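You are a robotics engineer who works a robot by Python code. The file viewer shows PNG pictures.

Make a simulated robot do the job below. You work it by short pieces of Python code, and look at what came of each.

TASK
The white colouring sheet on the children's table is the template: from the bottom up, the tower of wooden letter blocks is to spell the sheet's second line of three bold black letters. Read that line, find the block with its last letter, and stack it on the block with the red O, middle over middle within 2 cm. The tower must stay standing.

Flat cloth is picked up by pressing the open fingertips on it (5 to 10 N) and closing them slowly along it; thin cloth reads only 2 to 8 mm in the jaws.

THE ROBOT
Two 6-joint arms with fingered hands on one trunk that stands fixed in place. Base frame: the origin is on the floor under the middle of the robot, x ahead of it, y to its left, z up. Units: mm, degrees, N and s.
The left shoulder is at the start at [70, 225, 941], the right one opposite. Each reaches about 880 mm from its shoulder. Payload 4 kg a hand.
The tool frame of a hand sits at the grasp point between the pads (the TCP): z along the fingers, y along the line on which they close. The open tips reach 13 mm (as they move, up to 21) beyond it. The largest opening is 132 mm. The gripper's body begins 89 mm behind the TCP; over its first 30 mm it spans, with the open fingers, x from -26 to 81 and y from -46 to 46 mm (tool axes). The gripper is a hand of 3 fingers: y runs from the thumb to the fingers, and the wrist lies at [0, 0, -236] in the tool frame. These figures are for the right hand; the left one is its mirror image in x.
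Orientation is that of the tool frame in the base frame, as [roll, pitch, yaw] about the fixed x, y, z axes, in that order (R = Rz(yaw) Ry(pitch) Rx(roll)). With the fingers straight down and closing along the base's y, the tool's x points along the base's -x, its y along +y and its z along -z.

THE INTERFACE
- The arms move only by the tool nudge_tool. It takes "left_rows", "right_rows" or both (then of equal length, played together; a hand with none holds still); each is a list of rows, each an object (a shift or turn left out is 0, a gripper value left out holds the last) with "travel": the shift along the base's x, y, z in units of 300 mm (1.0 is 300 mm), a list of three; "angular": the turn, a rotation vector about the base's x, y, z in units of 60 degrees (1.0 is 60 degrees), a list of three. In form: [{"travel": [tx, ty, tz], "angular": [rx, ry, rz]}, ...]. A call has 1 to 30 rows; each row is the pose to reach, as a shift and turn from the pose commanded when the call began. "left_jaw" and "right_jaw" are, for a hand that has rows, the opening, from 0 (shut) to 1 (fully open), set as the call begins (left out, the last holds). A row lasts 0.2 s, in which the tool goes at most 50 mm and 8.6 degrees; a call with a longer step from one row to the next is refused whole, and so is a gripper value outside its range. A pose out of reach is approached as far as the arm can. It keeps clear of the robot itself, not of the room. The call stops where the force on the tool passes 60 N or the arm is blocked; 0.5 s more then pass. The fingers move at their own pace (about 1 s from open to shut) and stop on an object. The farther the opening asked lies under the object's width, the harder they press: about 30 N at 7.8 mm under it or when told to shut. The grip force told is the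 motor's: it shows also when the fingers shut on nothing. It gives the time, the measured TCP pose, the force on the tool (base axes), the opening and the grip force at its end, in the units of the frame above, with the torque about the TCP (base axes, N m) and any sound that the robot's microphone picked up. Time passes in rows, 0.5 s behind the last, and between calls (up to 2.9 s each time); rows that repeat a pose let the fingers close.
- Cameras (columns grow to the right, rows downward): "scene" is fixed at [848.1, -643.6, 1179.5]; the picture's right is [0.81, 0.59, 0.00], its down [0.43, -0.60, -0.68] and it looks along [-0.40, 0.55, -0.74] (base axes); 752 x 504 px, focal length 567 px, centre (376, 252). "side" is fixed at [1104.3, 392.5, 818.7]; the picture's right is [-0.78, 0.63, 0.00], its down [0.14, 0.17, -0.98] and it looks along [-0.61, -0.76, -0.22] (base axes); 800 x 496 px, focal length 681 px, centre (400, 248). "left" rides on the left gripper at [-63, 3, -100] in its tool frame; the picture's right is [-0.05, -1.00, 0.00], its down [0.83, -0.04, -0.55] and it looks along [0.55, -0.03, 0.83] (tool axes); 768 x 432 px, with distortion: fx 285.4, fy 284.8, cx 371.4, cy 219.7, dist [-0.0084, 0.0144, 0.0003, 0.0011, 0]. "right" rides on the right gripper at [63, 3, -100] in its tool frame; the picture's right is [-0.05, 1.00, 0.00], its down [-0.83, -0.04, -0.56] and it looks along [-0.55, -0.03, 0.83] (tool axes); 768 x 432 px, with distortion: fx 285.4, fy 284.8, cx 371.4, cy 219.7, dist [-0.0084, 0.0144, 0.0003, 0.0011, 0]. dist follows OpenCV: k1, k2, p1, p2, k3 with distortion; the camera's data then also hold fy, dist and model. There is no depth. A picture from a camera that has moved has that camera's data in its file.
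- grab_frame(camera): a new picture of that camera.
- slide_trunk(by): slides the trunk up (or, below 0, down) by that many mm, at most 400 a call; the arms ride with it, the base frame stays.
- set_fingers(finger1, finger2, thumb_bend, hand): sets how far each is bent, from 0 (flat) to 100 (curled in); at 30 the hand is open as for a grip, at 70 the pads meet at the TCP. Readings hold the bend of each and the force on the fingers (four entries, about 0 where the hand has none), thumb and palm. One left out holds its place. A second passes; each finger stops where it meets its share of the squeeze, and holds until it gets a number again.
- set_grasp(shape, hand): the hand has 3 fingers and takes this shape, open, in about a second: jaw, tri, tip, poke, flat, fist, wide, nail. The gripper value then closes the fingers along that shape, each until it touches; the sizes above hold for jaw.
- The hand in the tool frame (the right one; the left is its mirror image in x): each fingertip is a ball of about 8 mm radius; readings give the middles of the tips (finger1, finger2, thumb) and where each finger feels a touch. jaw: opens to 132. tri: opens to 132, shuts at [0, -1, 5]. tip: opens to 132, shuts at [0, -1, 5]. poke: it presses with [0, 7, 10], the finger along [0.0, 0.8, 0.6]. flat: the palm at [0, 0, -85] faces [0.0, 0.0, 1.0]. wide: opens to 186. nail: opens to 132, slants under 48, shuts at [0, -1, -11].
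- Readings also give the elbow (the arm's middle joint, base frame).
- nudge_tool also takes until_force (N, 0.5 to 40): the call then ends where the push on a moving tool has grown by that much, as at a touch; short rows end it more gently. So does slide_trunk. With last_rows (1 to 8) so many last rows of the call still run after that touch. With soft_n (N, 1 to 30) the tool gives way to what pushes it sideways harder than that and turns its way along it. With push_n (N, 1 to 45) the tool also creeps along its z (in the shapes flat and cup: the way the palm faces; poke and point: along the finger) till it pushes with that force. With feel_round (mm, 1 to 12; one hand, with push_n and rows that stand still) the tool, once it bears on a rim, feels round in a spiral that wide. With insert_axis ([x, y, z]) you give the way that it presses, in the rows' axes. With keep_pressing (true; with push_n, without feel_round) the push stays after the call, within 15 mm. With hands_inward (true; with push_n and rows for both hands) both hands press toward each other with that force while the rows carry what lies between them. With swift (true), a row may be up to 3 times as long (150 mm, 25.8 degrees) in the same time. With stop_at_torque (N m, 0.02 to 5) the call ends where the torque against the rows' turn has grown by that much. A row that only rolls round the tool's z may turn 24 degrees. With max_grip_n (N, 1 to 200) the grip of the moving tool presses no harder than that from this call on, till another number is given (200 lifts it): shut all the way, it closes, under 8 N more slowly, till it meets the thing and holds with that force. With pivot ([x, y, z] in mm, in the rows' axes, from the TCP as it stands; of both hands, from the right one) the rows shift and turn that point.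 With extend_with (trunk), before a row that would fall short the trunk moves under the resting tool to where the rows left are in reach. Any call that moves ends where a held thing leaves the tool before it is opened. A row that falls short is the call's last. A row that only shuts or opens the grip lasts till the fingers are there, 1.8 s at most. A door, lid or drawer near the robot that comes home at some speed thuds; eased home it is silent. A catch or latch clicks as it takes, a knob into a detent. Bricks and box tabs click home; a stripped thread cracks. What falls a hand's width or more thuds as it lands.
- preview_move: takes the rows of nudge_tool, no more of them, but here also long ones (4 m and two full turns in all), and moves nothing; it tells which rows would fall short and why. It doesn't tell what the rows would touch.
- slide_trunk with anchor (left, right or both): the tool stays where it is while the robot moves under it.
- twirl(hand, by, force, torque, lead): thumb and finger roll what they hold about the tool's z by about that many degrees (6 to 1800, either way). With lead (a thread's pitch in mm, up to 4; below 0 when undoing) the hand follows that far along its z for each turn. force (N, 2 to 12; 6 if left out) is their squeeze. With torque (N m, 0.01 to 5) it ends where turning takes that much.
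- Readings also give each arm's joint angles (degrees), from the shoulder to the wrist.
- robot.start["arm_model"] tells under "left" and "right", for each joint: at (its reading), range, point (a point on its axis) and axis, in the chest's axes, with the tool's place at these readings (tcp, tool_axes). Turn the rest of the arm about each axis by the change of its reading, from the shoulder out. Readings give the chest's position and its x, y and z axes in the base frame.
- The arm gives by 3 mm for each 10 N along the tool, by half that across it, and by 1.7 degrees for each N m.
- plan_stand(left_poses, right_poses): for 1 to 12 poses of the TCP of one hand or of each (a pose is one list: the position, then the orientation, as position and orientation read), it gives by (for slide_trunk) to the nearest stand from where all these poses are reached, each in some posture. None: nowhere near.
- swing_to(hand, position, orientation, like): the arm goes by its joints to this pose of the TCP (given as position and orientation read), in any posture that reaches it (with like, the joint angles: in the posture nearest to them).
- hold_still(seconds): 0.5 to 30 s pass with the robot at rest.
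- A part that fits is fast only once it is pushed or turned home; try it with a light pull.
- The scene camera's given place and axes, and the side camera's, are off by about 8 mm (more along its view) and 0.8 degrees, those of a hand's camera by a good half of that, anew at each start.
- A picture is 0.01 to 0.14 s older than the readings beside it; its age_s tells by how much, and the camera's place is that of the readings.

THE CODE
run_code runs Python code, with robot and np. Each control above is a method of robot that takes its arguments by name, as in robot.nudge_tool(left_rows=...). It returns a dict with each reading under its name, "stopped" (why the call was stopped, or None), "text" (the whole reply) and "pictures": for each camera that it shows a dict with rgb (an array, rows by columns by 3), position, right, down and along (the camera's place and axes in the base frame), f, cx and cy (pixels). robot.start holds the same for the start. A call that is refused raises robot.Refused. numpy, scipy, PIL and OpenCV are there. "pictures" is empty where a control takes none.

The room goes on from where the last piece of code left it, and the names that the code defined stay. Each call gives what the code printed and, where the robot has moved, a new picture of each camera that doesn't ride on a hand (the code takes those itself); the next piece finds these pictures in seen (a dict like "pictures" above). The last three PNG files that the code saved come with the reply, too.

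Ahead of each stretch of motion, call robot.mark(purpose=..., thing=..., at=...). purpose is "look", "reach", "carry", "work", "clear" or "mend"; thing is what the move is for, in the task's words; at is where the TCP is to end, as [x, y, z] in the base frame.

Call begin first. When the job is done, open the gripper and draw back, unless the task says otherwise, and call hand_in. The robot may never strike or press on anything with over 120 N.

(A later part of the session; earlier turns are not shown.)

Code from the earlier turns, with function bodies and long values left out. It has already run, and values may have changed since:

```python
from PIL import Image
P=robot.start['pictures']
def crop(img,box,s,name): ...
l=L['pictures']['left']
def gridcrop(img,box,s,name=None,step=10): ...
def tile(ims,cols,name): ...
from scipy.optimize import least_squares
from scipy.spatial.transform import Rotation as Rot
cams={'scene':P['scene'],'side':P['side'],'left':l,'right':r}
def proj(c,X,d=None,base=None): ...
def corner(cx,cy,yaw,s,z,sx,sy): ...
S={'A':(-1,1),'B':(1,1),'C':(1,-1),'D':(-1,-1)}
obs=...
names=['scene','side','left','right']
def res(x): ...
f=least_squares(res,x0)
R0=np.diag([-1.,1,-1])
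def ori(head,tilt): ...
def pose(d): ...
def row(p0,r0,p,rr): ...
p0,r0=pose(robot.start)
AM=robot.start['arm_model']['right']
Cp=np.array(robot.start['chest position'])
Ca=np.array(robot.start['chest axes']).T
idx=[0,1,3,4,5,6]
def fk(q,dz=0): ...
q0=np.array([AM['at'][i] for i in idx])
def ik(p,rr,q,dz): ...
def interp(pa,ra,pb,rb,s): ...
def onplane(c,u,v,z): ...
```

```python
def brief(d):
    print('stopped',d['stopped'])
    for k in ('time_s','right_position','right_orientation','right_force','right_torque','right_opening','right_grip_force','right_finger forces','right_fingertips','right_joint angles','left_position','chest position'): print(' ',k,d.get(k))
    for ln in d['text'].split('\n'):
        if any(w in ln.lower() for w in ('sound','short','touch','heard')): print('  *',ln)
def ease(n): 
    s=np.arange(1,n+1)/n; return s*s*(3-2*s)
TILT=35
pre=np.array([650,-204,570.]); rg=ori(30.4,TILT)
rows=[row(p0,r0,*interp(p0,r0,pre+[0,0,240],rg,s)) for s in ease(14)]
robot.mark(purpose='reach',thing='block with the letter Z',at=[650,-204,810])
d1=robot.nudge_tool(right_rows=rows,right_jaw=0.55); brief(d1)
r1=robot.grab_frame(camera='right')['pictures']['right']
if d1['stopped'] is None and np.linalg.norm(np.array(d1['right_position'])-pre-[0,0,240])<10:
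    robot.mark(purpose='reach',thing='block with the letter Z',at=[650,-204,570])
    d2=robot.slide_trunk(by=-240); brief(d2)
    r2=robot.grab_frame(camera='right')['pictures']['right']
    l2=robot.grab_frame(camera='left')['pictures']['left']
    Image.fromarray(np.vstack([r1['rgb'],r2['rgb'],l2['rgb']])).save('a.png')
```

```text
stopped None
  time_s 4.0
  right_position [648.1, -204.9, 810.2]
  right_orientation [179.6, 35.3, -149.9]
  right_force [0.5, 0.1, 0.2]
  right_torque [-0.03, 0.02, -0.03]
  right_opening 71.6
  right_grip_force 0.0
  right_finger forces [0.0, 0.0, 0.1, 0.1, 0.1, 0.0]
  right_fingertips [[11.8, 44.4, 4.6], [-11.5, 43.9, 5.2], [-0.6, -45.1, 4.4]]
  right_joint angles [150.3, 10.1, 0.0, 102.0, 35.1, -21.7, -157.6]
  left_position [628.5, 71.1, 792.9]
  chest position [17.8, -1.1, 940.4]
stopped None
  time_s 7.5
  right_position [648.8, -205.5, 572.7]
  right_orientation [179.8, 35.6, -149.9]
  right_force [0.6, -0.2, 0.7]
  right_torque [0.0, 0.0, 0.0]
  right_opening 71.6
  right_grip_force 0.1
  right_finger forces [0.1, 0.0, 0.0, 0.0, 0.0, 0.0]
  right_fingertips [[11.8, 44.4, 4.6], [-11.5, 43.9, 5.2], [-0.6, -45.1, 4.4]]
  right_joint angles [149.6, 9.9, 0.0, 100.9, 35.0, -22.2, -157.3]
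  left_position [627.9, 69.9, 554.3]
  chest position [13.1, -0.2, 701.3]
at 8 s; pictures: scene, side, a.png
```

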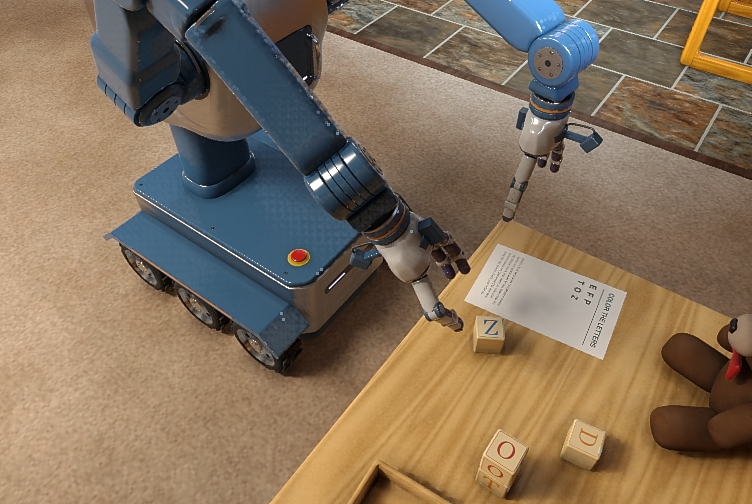

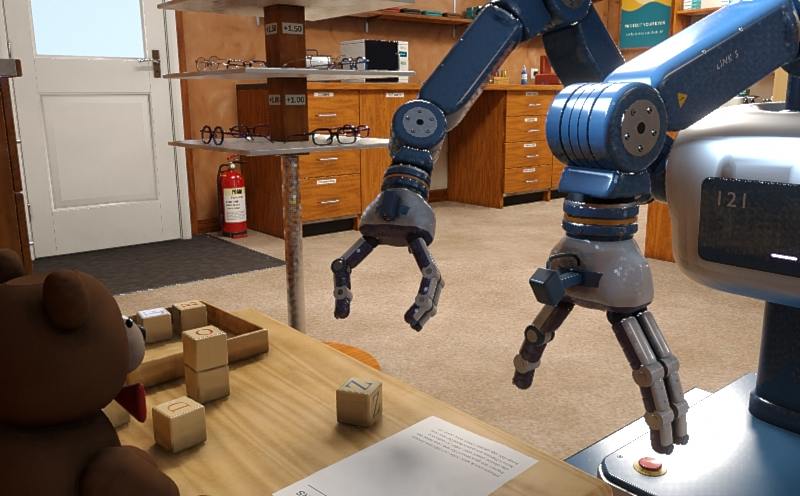

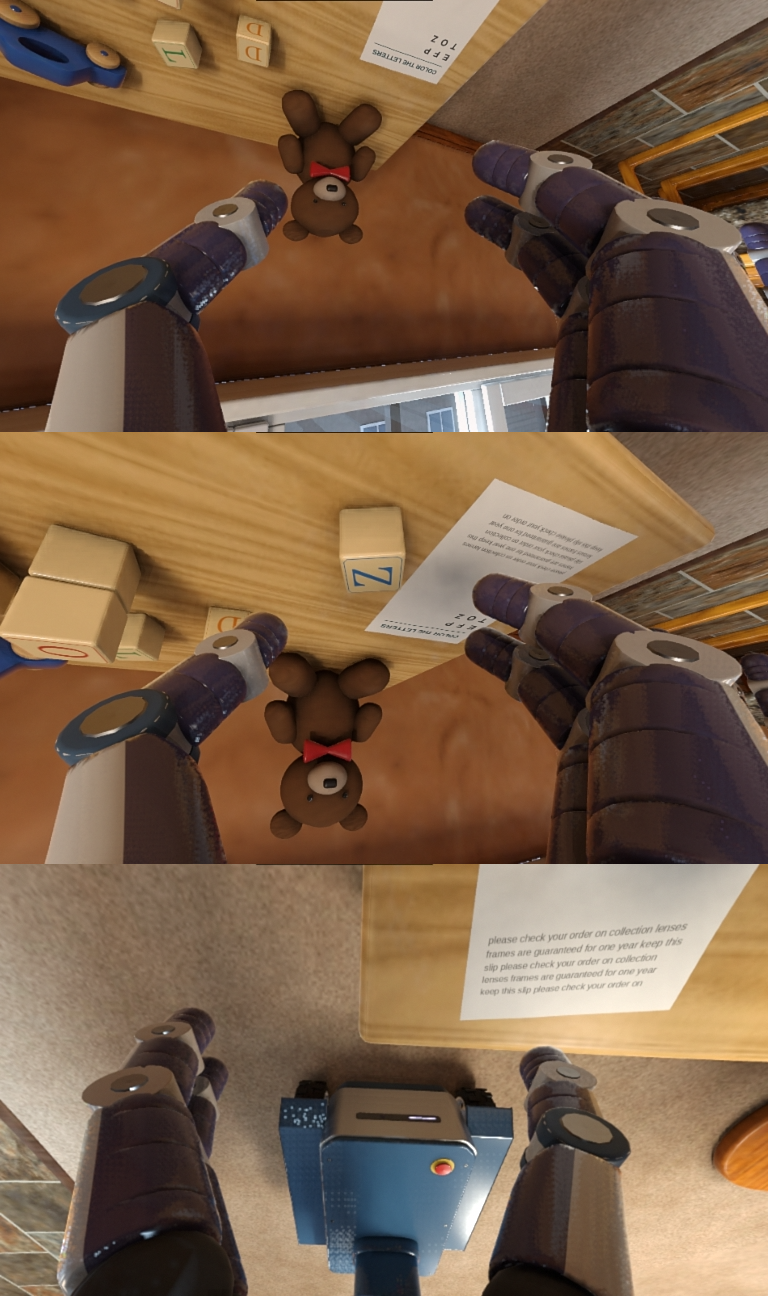

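```python
tile([gridcrop(r2['rgb'],(325,65,420,170),8),gridcrop(r2['rgb'],(0,85,150,245),6)],2,'a.png')
im=Image.fromarray(r1['rgb']).crop((350,0,510,95)).rotate(180).resize((960,570),Image.LANCZOS); im.save('b.png')
x=f.x
for b,o,lv in (('Z',x[0:3],(0,1)),('O',x[3:6],(0,2))):
    for k in S:
        for v in lv: print(b,k,v,proj(r2,corner(*o,x[6],x[7]+v*x[6],*S[k]),x[26:32])[0])
```

```text
Z A 0 [398.39  82.45]
Z A 1 [403.1  131.01]
Z B 0 [396.38 122.33]
Z B 1 [400.16 165.15]
Z C 0 [346.94 125.58]
Z C 1 [347.4  168.36]
Z D 0 [339.43  86.6 ]
Z D 1 [339.37 135.13]
O A 0 [135.18 119.95]
O A 2 [103.64 218.54]
O B 0 [145.75 148.66]
O B 2 [120.28 236.1 ]
O C 0 [ 82.82 136.27]
O C 2 [ 45.03 230.31]
O D 0 [ 59.5  102.26]
O D 2 [  9.78 209.49]
at 8 s; pictures: a.png, b.png
```

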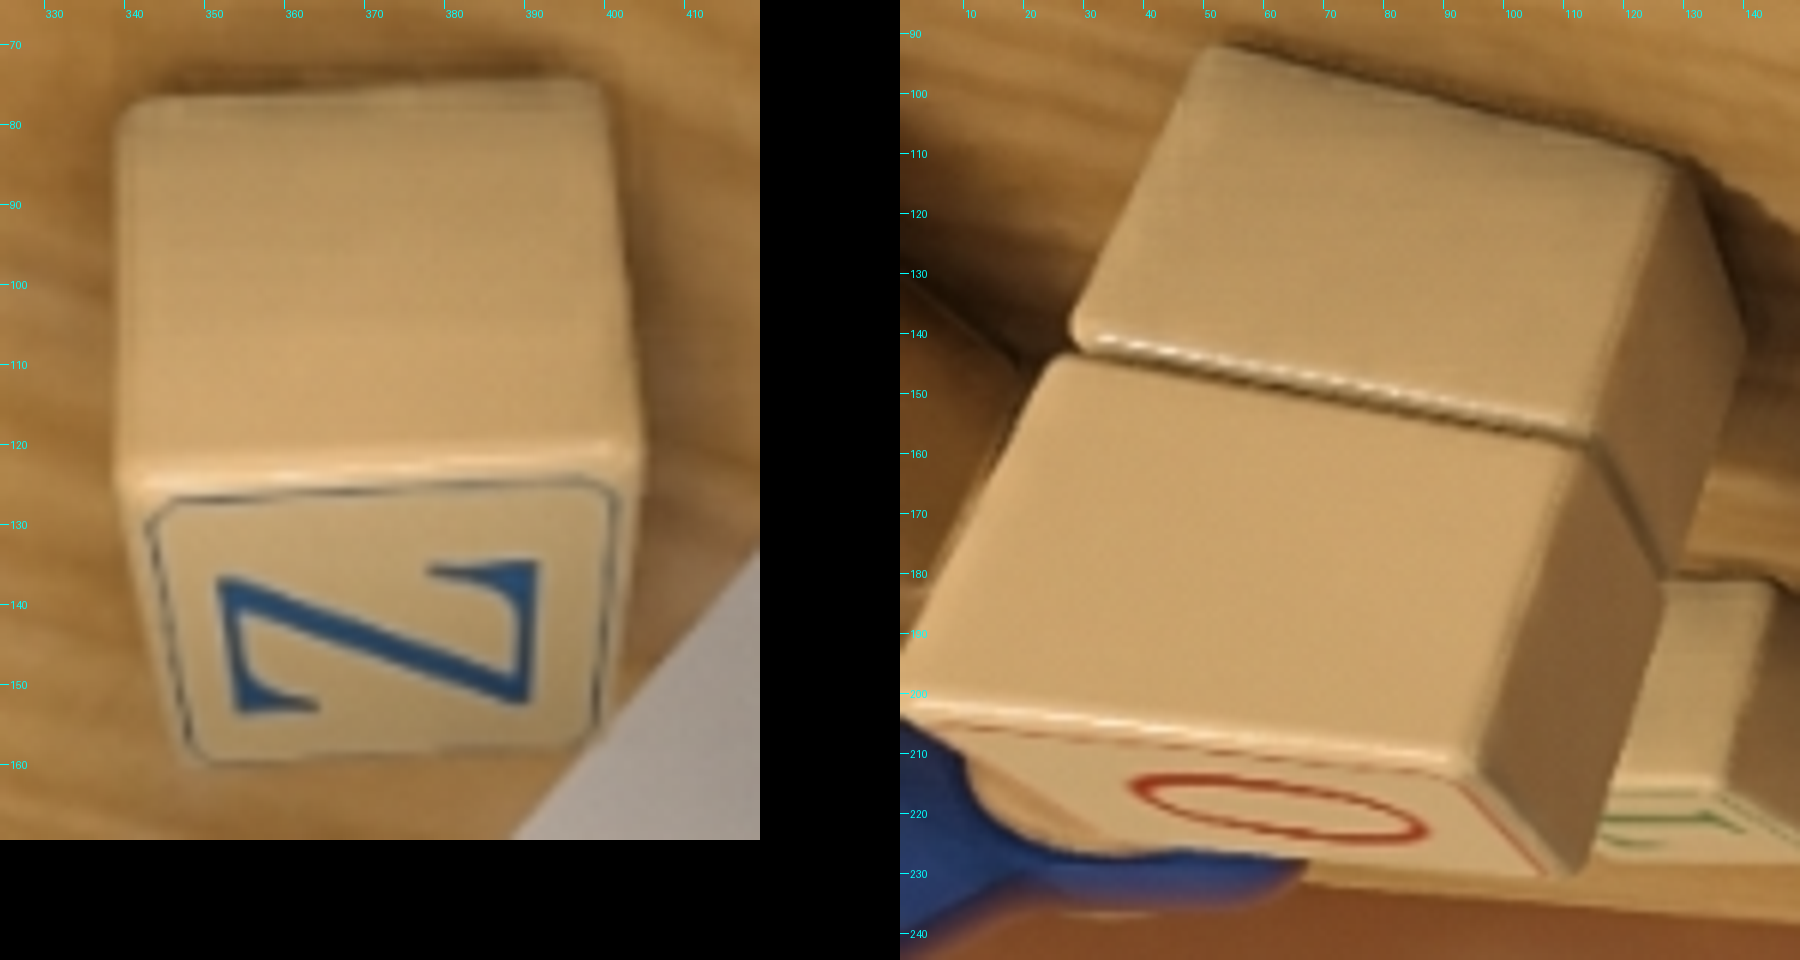

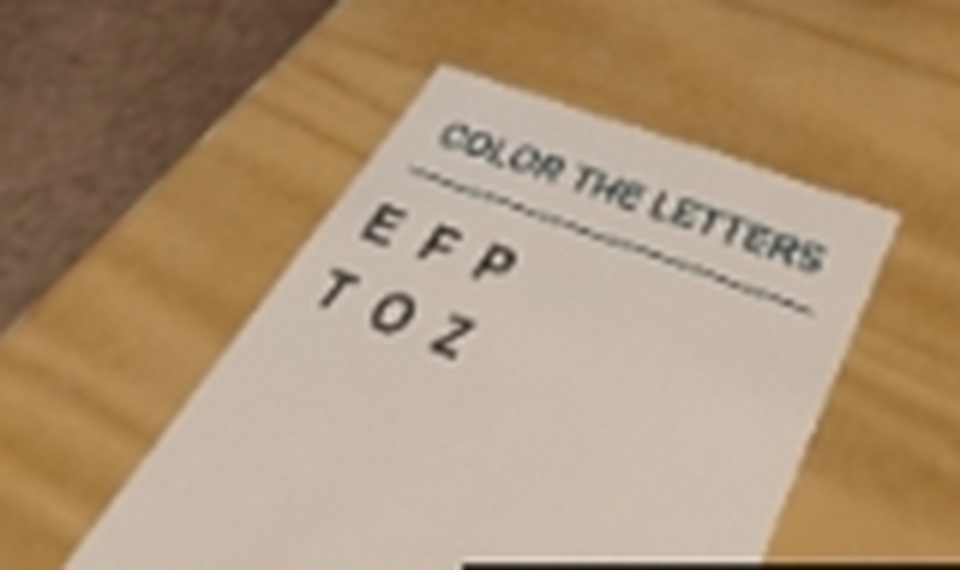

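```python
cams['right#2']=r2
obs+=[('right#2','Z','A',0,400,73),('right#2','Z','A',1,405.5,120.5),('right#2','Z','B',1,400,158),('right#2','Z','C',1,346.5,161.5),('right#2','Z','D',1,338.5,125),('right#2','Z','D',0,339.3,76.8),
('right#2','O','D',0,50,91),('right#2','O','A',0,129,111),('right#2','O','B',0,141,141),('right#2','O','A',2,94,211),('right#2','O','B',2,112.5,231),('right#2','O','D',2,-2,200.5)]
f=least_squares(res,f.x); sd=np.sqrt(np.diag(np.linalg.inv(f.jac.T@f.jac)))
print(f.x[:8],sd[:8]);print(f.x[8:].reshape(4,6));print(np.abs(f.fun).max(),np.sqrt((f.fun**2).mean()))
p2,rr2=pose(d2)
tips=p2+rr2.apply(d2['right_fingertips'])
from PIL import ImageDraw
box=(220,120,560,260);s=5
im=gridcrop(r2['rgb'],box,s,step=20);dr=ImageDraw.Draw(im)
for dd,col in ((None,'red'),(f.x[26:32],'lime')):
    for T in tips:
        u,v=proj(r2,T,dd)[0];rad=8*285/np.dot(T-r2['position'],r2['along'])*s
        X,Y=(u-box[0]+.5)*s,(v-box[1]+.5)*s
        dr.ellipse([X-rad,Y-rad,X+rad,Y+rad],outline=col)
im.save('a.png')
```

```text
[ 697.19 -178.97   30.13  801.95 -346.53    0.38   38.47  466.03] [1.33 1.77 0.34 1.56 2.1  0.4  0.18 2.23]
[[-1.5   3.33  2.14  0.17  0.57 -0.51]
 [-0.74  5.63  0.64 -0.36 -0.18  0.01]
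 [-0.39  5.54  1.37  0.47  0.09 -0.28]
 [-4.15  3.67  9.93 -0.22  0.06 -0.14]]
3.6784730383510924 0.8700717291892729
at 8 s; pictures: a.png
```

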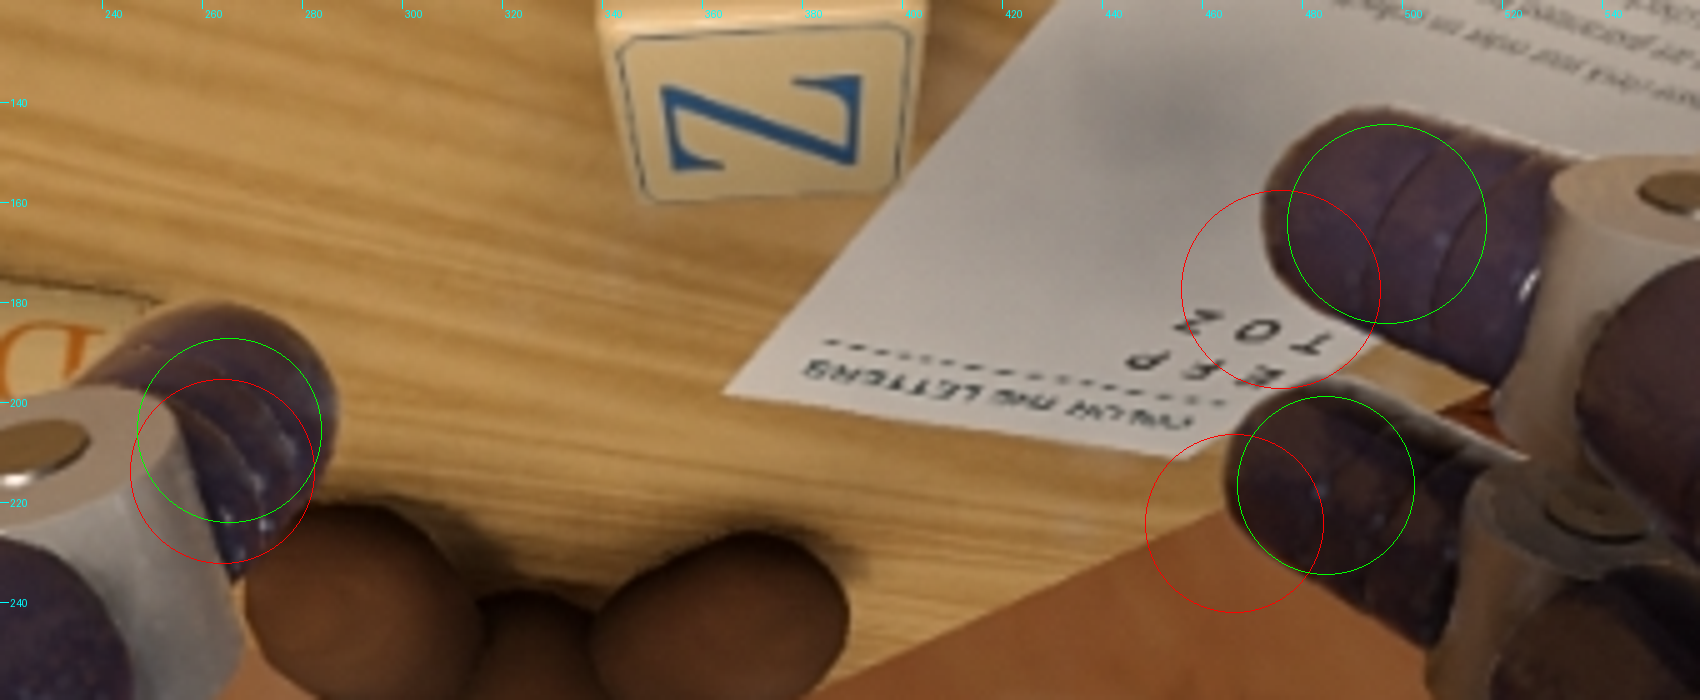

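```python
tipobs=[(494,163),(484,215),(264,201)]
def res2(x):
    o=res(x); o[-6:-3]*=0.55
    return np.r_[o,((proj(r2,tips,x[26:32])-tipobs)/2).ravel()]
f=least_squares(res2,f.x); print(f.x[:8]); print(f.x[26:32])
x=f.x; rg=ori(x[2],TILT); h=np.array([np.cos(np.radians(x[2])),np.sin(np.radians(x[2])),0])
Zc=np.array([x[0],x[1],x[7]+x[6]/2])
G=Zc+1.5*h+[0,0,3]-rg.apply([0,0,5]); print('G',G)
assert np.linalg.norm(G-[696,-180,492])<5
rows=[row(p2,rr2,*interp(p2,rr2,G,rg,s)) for s in ease(7)]
robot.mark(purpose='reach',thing='block with the letter Z',at=[float(a) for a in G])
d3=robot.nudge_tool(right_rows=rows); brief(d3)
r3=robot.grab_frame(camera='right')['pictures']['right']
ims=[r3['rgb']]
if d3['stopped'] is None and np.linalg.norm(np.array(d3['right_position'])-G)<4 and np.linalg.norm(d3['right_force'])<3:
    d4=robot.nudge_tool(right_rows=[{'travel':[0,0,0],'angular':[0,0,0]}],right_jaw=0.0,max_grip_n=14); brief(d4)
    r4=robot.grab_frame(camera='right')['pictures']['right']; ims.append(r4['rgb'])
Image.fromarray(np.vstack(ims)).save('a.png')
```

```text
[ 697.33 -178.17   30.2   802.17 -345.27    0.46   38.4   467.11]
[-3.68  4.61 10.35 -0.2  -0.03 -0.09]
G [ 696.15 -178.85  493.41]
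stopped None
  time_s 9.3
  right_position [693.3, -179.4, 489.8]
  right_orientation [-179.8, 34.9, -149.6]
  right_force [0.0, -0.1, 0.3]
  right_torque [0.01, -0.05, -0.02]
  right_opening 71.6
  right_grip_force 0.0
  right_finger forces [0.0, 0.0, 0.0, 0.0, 0.0, 0.0]
  right_fingertips [[11.8, 44.4, 4.6], [-11.5, 43.9, 5.2], [-0.6, -45.1, 4.4]]
  right_joint angles [133.9, 3.6, 0.0, 90.2, 52.5, -20.2, -170.1]
  left_position [627.8, 69.9, 554.0]
  chest position [13.1, -0.2, 701.2]
at 9 s; pictures: scene, side, a.png
```

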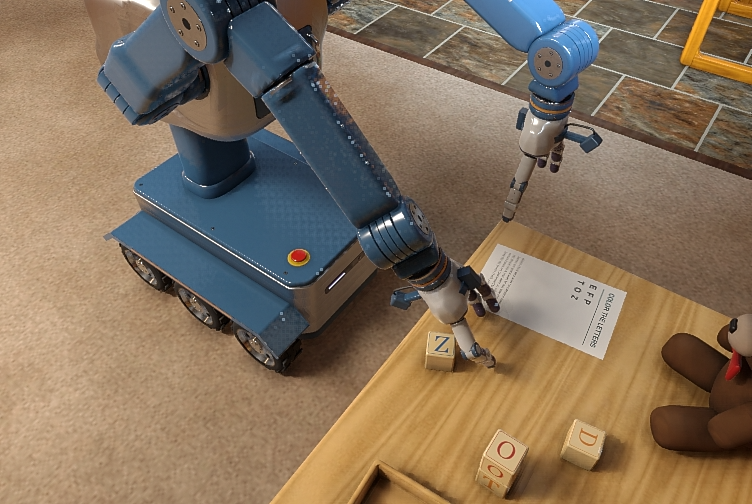

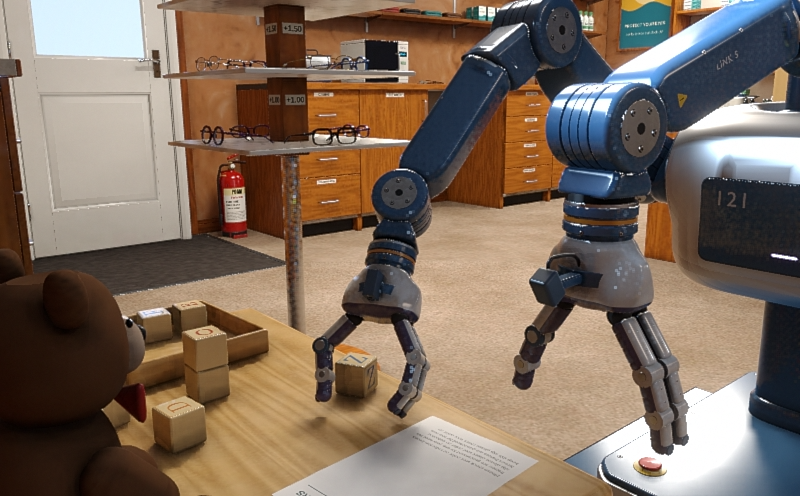

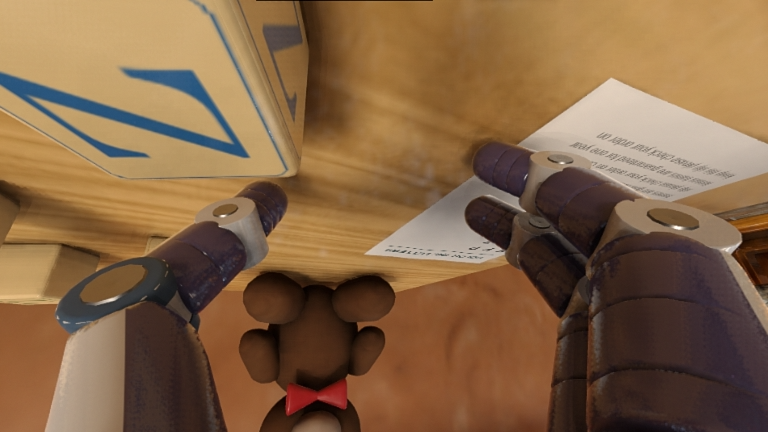

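```python
print(d3['text'])
s3=robot.grab_frame(camera='scene')['pictures']['scene']; sd3=robot.grab_frame(camera='side')['pictures']['side']
l3=robot.grab_frame(camera='left')['pictures']['left']; r3b=robot.grab_frame(camera='right')['pictures']['right']
tile([gridcrop(s3['rgb'],(410,320,470,380),10),gridcrop(sd3['rgb'],(325,345,385,405),10),gridcrop(seen['scene']['rgb'],(410,320,470,380),10),gridcrop(seen['side']['rgb'],(325,345,385,405),10)],2,'a.png')
Image.fromarray(np.vstack([r3b['rgb'],l3['rgb']])).save('b.png')
crop(s3['rgb'],(370,230,540,400),6,'c.png')
```

```text
time_s: 9.3
left_position: [627.8, 69.9, 554.0]
left_orientation: [179.8, 0.0, -179.6]
left_force: [0.1, 0.4, -0.2]
left_torque: [-0.02, -0.02, 0.06]
left_opening: 132.1
left_grip_force: 0.0
left_shape: jaw
left_bend: [30.0, 30.0, 30.0]
left_finger forces: [0.0, 0.0, 0.0, 0.1, 0.1, 0.0]
left_fingertips: [[-12.4, 74.2, 5.1], [12.1, 73.7, 4.7], [-0.5, -74.8, 3.8]]
left_joint angles: [133.8, -18.7, 0.0, 64.6, 13.4, -67.2, 99.0]
left_elbow: [312.8, 124.2, 894.3]
right_position: [693.3, -179.4, 489.8]
right_orientation: [-179.8, 34.9, -149.6]
right_force: [0.0, -0.1, 0.3]
right_torque: [0.01, -0.05, -0.02]
right_opening: 71.6
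right_grip_force: 0.0
right_shape: jaw
right_bend: [48.0, 48.0, 48.0]
right_finger forces: [0.0, 0.0, 0.0, 0.0, 0.0, 0.0]
right_fingertips: [[11.8, 44.4, 4.6], [-11.5, 43.9, 5.2], [-0.6, -45.1, 4.4]]
right_joint angles: [133.9, 3.6, 0.0, 90.2, 52.5, -20.2, -170.1]
right_elbow: [324.0, -246.4, 901.1]
right joints allow a turn about the tool's z of: [340.0, 0.0]
trunk travel left (down, up): [-234.0, 606.0]
chest position: [13.1, -0.2, 701.2]
chest axes: [[0.9998, 0.0, -0.0192], [0.0, 1.0, -0.0001], [0.0192, 0.0001, 0.9998]]
at 9 s; pictures: a.png, b.png, c.png
```

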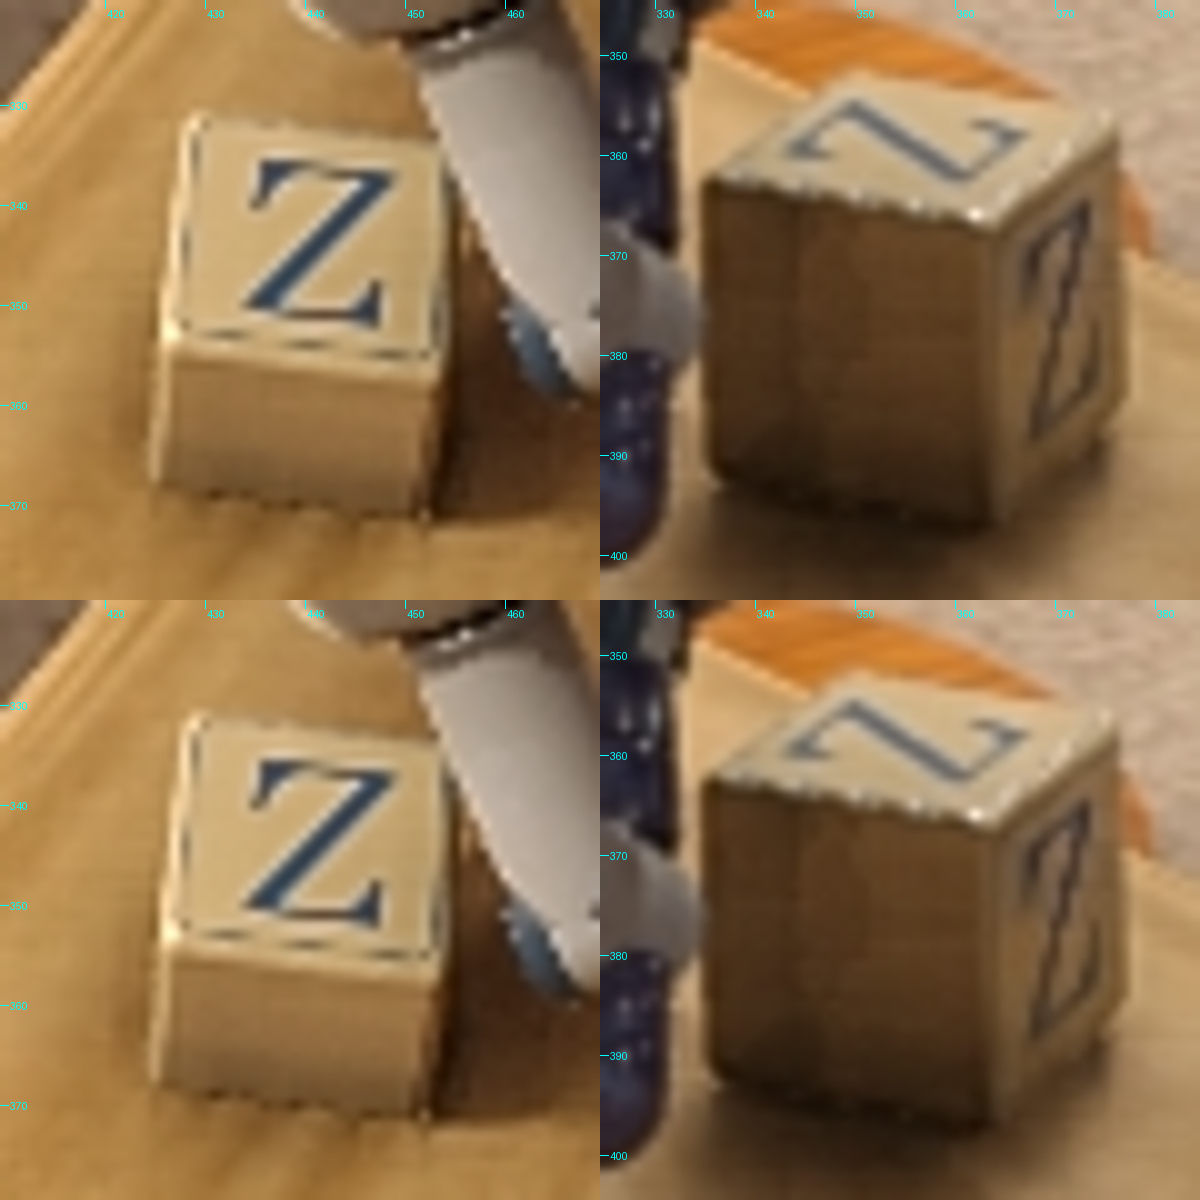

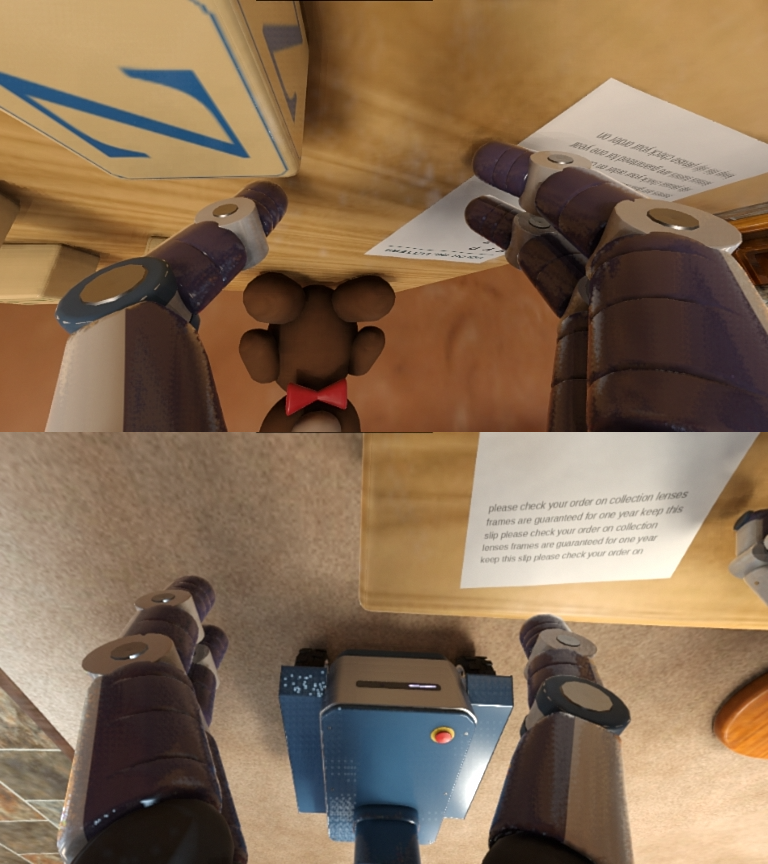

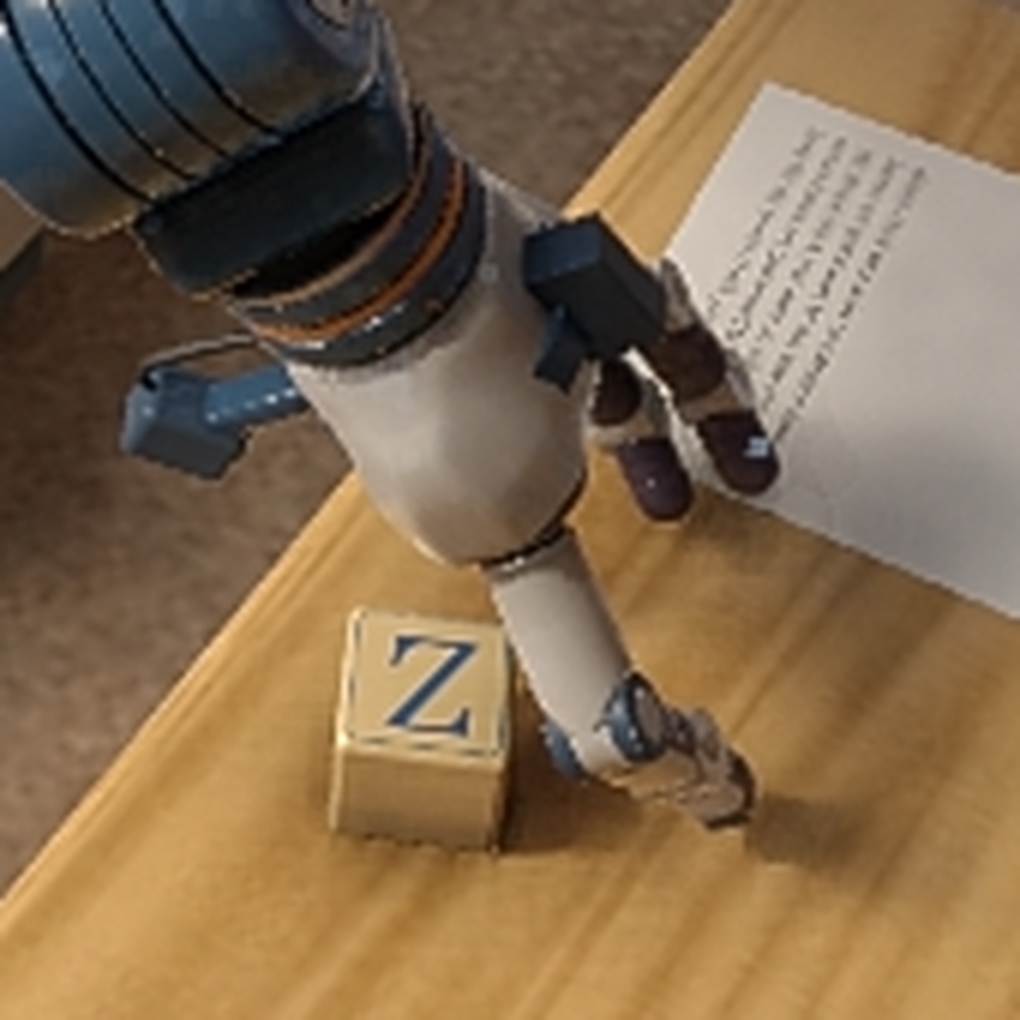

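```python
cams['right#3']=r3b
ob2=[('scene','A',1,428.3,330.7),('scene','B',1,455,333.5),('scene','C',1,453.5,357.3),('scene','D',1,426,354),('scene','D',0,424.7,368.7),('scene','C',0,452,371.7),
('side','C',1,334.8,362.3),('side','B',1,364,366.7),('side','A',1,376.7,355.3),('side','D',1,349.5,351.3),('side','C',0,335.5,393.3),('side','B',0,364,398),('side','A',0,377.5,385),
('right#3','B',1,297,178),('right#3','C',1,112,181),('right#3','B',0,310,45)]
def rz(o):
    out=[]
    for c,k,lv,u,v in ob2:
        i=names.index(c.split('#')[0])
        out+=list((proj(cams[c],corner(*o,x[6],x[7]+lv*x[6],*S[k]),x[8+6*i:14+6*i])[0]-(u,v))/(5 if '#' in c else .7))
    return np.array(out)
g=least_squares(rz,[645,-240,30]);print(g.x,g.fun)
p3,rr3=pose(d3)
Zn=np.array([g.x[0],g.x[1],x[7]+x[6]/2])
print('in tool',rr3.inv().apply(Zn-p3), 'shift',Zn-Zc)
qn=np.array(d3['right_joint angles'])[idx]
print('model offs',fk(qn,-239)[0]-p3)
for t in (35,33,32,30):
    rn=ori(g.x[2],t); Gn=Zn+[0,0,3]-rn.apply([0,0,5])
    q,e=ik(Gn+fk(qn,-239)[0]-p3,rn,qn,-239); print(t,Gn,q,round(e,2))
    q,e=ik(np.array([799,-345,572])+fk(qn,-239)[0]-p3,ori(0,t),np.array([126,13,56,0,-35,-103.]),-239); print('   place',q,round(e,2))
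```

```text
[ 655.29 -242.98   28.65] [-0.56  0.11  0.21  0.1   0.8  -0.55 -0.11 -0.12 -0.27 -0.25 -0.51 -0.31 -0.1   0.03 -0.23  0.48  0.7   0.85 -0.64  0.37 -0.23 -1.51  0.23 -0.8
 -0.19  0.22 -0.21 -0.47  0.55  0.1  -0.78  0.63]
in tool [ 55.27 -35.72 -34.18] shift [-42.04 -64.82   0.  ]
model offs [-8.47  0.49 12.68]
35 [ 652.77 -244.36  493.41] [ 139.8    16.08   98.75   39.18  -16.63 -167.6 ] 0.0
   place [ 123.9    12.8    52.11    0.4   -36.81 -103.1 ] 0.0
33 [ 652.9  -244.29  493.51] [ 139.55   15.03   97.34   32.18  -18.27 -159.78] 0.0
   place [ 122.29   12.45   48.28    0.23  -41.03 -102.61] 0.0
32 [ 652.96 -244.25  493.55] [ 139.4    14.52   96.61   29.17  -19.2  -156.39] 0.0
   place [ 121.39   12.27   46.19    0.19  -43.21 -102.4 ] 0.0
30 [ 653.09 -244.18  493.64] [ 139.05   13.5    95.09   24.02  -21.24 -150.49] 0.0
   place [ 119.32   11.93   41.52    0.19  -47.81 -102.04] 0.0
at 9 s; pictures: none, as the robot has not moved
```

```python
TILT=33
rn=ori(g.x[2],TILT); hn=np.array([np.cos(np.radians(g.x[2])),np.sin(np.radians(g.x[2])),0]); rt=np.array([hn[1],-hn[0],0])
Gn=Zn+[0,0,3]-rn.apply([0,0,5])
def bez(Ps,s):
    Ps=[np.array(a,float) for a in Ps]
    while len(Ps)>1: Ps=[a+(b-a)*s for a,b in zip(Ps[:-1],Ps[1:])]
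    return Ps[0]
B=[p3,p3+rt*38+[0,0,14],Gn+hn*62+[0,0,16],Gn]
gr=np.linspace(-1,1,9)*19.5
cube=Zn+Rot.from_euler('z',g.x[2],degrees=True).apply(np.array(np.meshgrid(gr,gr,gr)).reshape(3,-1).T)
def boxd(Q,lo,hi): return np.linalg.norm(np.maximum(np.maximum(lo-Q,Q-hi),0),axis=1).min()
rows=[];worst=99
for s in np.linspace(0,1,21):
    pp=bez(B,s);rr=interp(p3,rr3,Gn,rn,s)[1];Q=rr.inv().apply(cube-pp)
    c=[boxd(Q,np.array([-14,-80,-89]),np.array([14,-35,14])),boxd(Q,np.array([-28,35,-89]),np.array([28,80,14])),boxd(Q,np.array([-28,-46,-140]),np.array([81,46,-89]))]
    worst=min(worst,*c)
print('least clearance',worst,'Gn',Gn)
assert worst>8
rows=[row(p3,rr3,bez(B,s),interp(p3,rr3,Gn,rn,s)[1]) for s in ease(10)]
robot.mark(purpose='mend',thing='block with the letter Z',at=[float(a) for a in Gn])
d4=robot.nudge_tool(right_rows=rows); brief(d4)
r4=robot.grab_frame(camera='right')['pictures']['right']
Image.fromarray(r4['rgb']).save('a.png')
```

```text
least clearance 14.129874092933349 Gn [ 652.9  -244.29  493.51]
stopped None
  time_s 11.7
  right_position [654.8, -243.5, 494.5]
  right_orientation [179.9, 33.3, -151.0]
  right_force [0.5, 1.0, 0.9]
  right_torque [-0.02, 0.01, 0.0]
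  right_opening 71.6
  right_grip_force 0.0
  right_finger forces [0.1, 0.0, 0.1, 0.0, 0.0, 0.1]
  right_fingertips [[11.8, 44.4, 4.6], [-11.5, 43.9, 5.2], [-0.6, -45.1, 4.4]]
  right_joint angles [139.9, 15.4, 0.0, 98.2, 35.7, -17.1, -164.1]
  left_position [627.8, 69.9, 553.8]
  chest position [13.1, -0.3, 701.2]
at 12 s; pictures: scene, side, a.png
```

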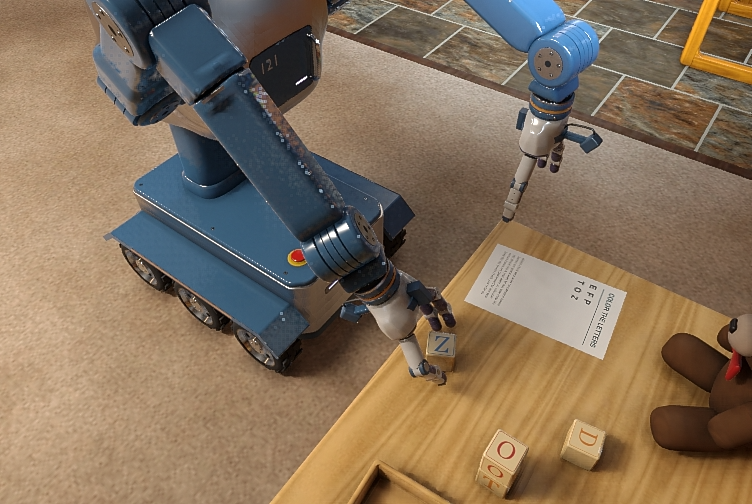

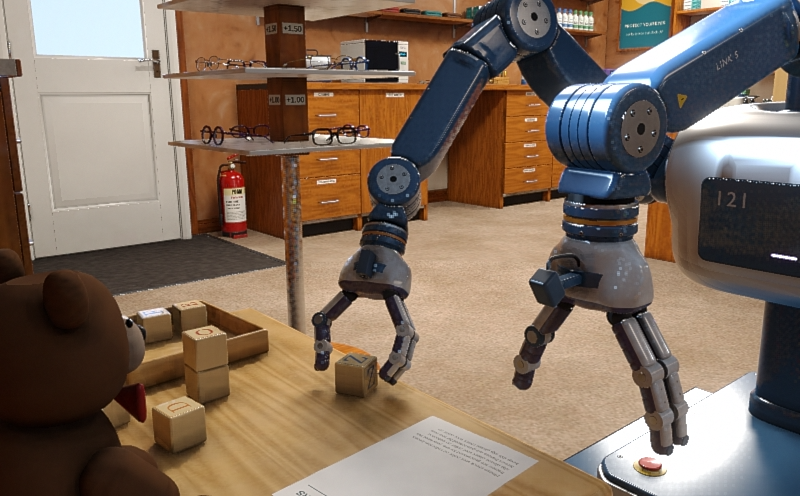

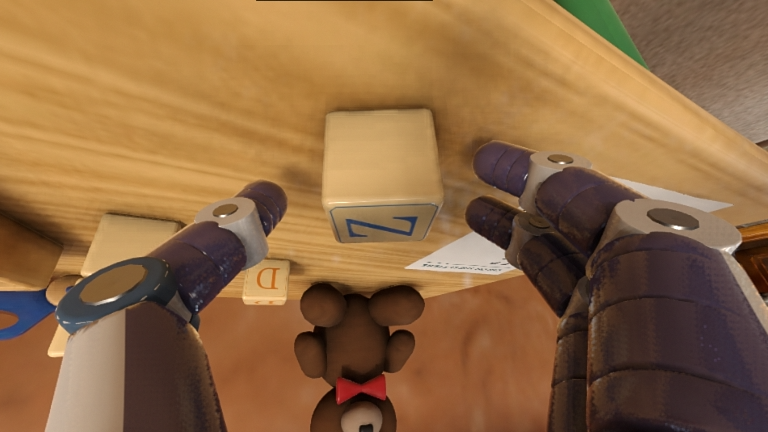

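```python
p4,rr4=pose(d4)
ob4=[('D',0,325.5,111),('A',0,433,107),('A',1,445,199),('D',1,320,203),('C',1,336,244),('B',1,426,241)]
def r4f(o): return np.concatenate([proj(r4,corner(*o[:3],x[6],o[3]+lv*x[6],*S[k]),x[26:32])[0]-(u,v) for k,lv,u,v in ob4])
g4=least_squares(r4f,[*g.x,x[7]]);print(g4.x,g4.fun)
Zb=np.array([g4.x[0],g4.x[1],g4.x[3]+x[6]/2])
T=Rot.from_euler('z',-g4.x[2],degrees=True).apply(p4+rr4.apply(d4['right_fingertips'])-Zb);print(T)
assert np.abs(T[:,[0,2]]).max()<15
robot.mark(purpose='reach',thing='block with the letter Z',at=[float(a) for a in p4])
d5=robot.nudge_tool(right_rows=[{'travel':[0,0,0],'angular':[0,0,0]}],right_jaw=0.0,max_grip_n=14); brief(d5)
print([ln for ln in d5['text'].split('\n') if ln.startswith('right')])
r5=robot.grab_frame(camera='right')['pictures']['right']
Image.fromarray(r5['rgb']).save('a.png')
```

```text
[ 653.58 -242.59   27.31  466.77] [-0.06 -1.31 -1.8  -0.92  0.31  1.05  1.17  1.19  0.71 -0.28 -0.57 -0.21]
[[ -8.02  42.8   -1.73]
 [ 11.79  42.88  10.56]
 [  4.96 -46.36   5.12]]
stopped None
  time_s 13.8
  right_position [655.1, -243.3, 494.5]
  right_orientation [-180.0, 33.0, -151.0]
  right_force [0.1, -0.3, -0.2]
  right_torque [-0.04, 0.01, -0.02]
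  right_opening 36.3
  right_grip_force 14.0
  right_finger forces [6.6, 6.6, 0.0, 0.0, 13.3, 0.1]
  right_fingertips [[11.7, 25.7, 4.9], [-11.3, 26.3, 5.0], [-0.1, -25.9, 3.6]]
  right_joint angles [139.8, 15.3, 0.0, 98.1, 35.5, -17.2, -163.8]
  left_position [627.8, 69.9, 553.8]
  chest position [13.1, -0.2, 701.2]
  * right_touch: [[11.0, 20.3, 4.9], [-11.0, 20.2, 5.7], [1.0, -20.6, 4.5]]
['right_position: [655.1, -243.3, 494.5]', 'right_orientation: [-180.0, 33.0, -151.0]', 'right_force: [0.1, -0.3, -0.2]', 'right_mean force: [-0.03, 0.12, -0.02]', 'right_torque: [-0.04, 0.01, -0.02]', 'right_opening: 36.3', 'right_grip_force: 14.0', 'right_shape: jaw', 'right_bend: [59.0, 59.0, 59.0]', 'right_finger forces: [6.6, 6.6, 0.0, 0.0, 13.3, 0.1]', 'right_fingertips: [[11.7, 25.7, 4.9], [-11.3, 26.3, 5.0], [-0.1, -25.9, 3.6]]', 'right_touch: [[11.0, 20.3, 4.9], [-11.0, 20.2, 5.7], [1.0, -20.6, 4.5]]', 'right_joint angles: [139.8, 15.3, 0.0, 98.1, 35.5, -17.2, -163.8]', 'right_elbow: [295.2, -310.3, 919.0]', "right joints allow a turn about the tool's z of: [330.0, -10.0]"]
at 14 s; pictures: scene, side, a.png
```

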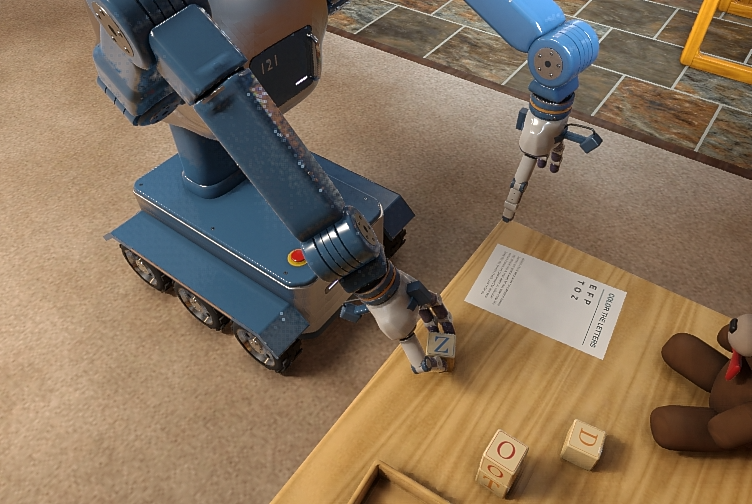

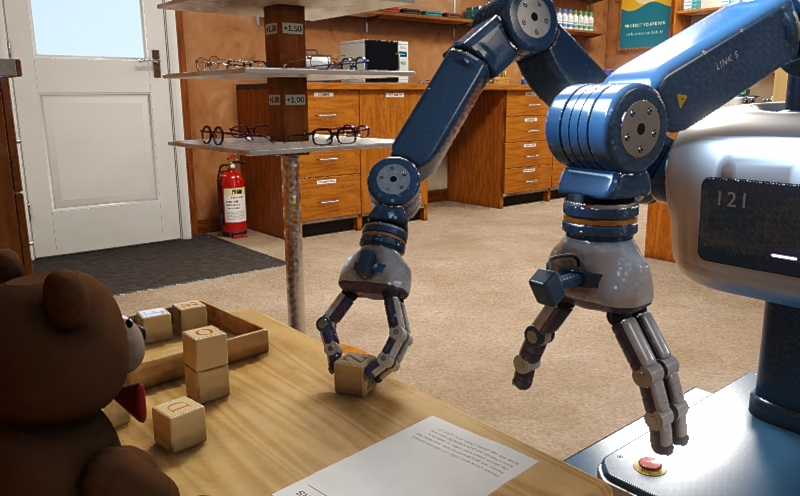

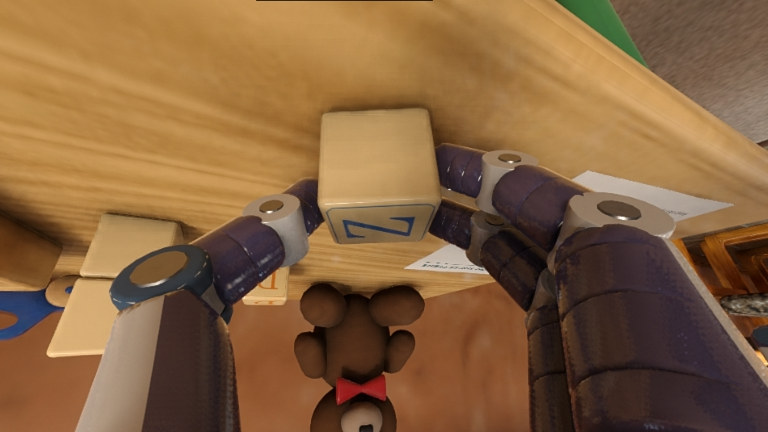

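```python
p5,rr5=pose(d5)
rp=ori(x[5],TILT)
H=np.array([x[3]+0.3,x[4],598.])
B=[p5,p5+[0,0,105],H+[-50,35,25],H]
ss=ease(14)
for s in ss:
    pp=bez(B,s)
    if np.hypot(*(pp[:2]-H[:2]))<75: assert pp[2]>585,pp
def sm(s): return min(1,max(0,(s-.1)/.8))
rows=[row(p5,rr5,bez(B,s),interp(p5,rr5,H,rp,sm(s))[1]) for s in ss]
pv=robot.preview_move(right_rows=rows)['text'];print(pv); assert pv.startswith('every row')
robot.mark(purpose='carry',thing='block with the letter Z, onto the block with the red O',at=[float(a) for a in H])
d6=robot.nudge_tool(right_rows=rows); brief(d6)
r6=robot.grab_frame(camera='right')['pictures']['right']
s6=robot.grab_frame(camera='scene')['pictures']['scene']; sd6=robot.grab_frame(camera='side')['pictures']['side']
gridcrop(r6['rgb'],(280,0,480,260),5,'a.png')
tile([gridcrop(s6['rgb'],(460,380,560,504),7),gridcrop(sd6['rgb'],(155,255,255,410),7)],2,'b.png')
```

```text
every row is in reach
right fingertips at the last pose, as now bent (base frame): [[795.0, -319.0, 588.0], [815.0, -319.0, 601.0], [805.0, -371.0, 595.0]]
stopped None
  time_s 17.7
  right_position [801.3, -343.3, 598.3]
  right_orientation [179.7, 32.7, -179.8]
  right_force [0.8, 0.5, 0.0]
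  right_torque [0.0, 0.04, 0.02]
  right_opening 36.2
  right_grip_force 13.5
  right_finger forces [6.5, 6.7, 0.0, 0.0, 13.1, 0.0]
  right_fingertips [[11.7, 25.7, 4.9], [-11.3, 26.3, 5.0], [-0.1, -25.9, 3.6]]
  right_joint angles [124.2, 12.5, 0.0, 47.1, 0.3, -43.4, -102.8]
  left_position [628.2, 70.6, 552.7]
  chest position [13.1, -0.2, 701.2]
  * right_touch: [[12.1, 20.6, 5.2], [-10.6, 19.4, 4.7], [-0.2, -19.0, 3.6]]
at 18 s; pictures: scene, side, a.png, b.png
```

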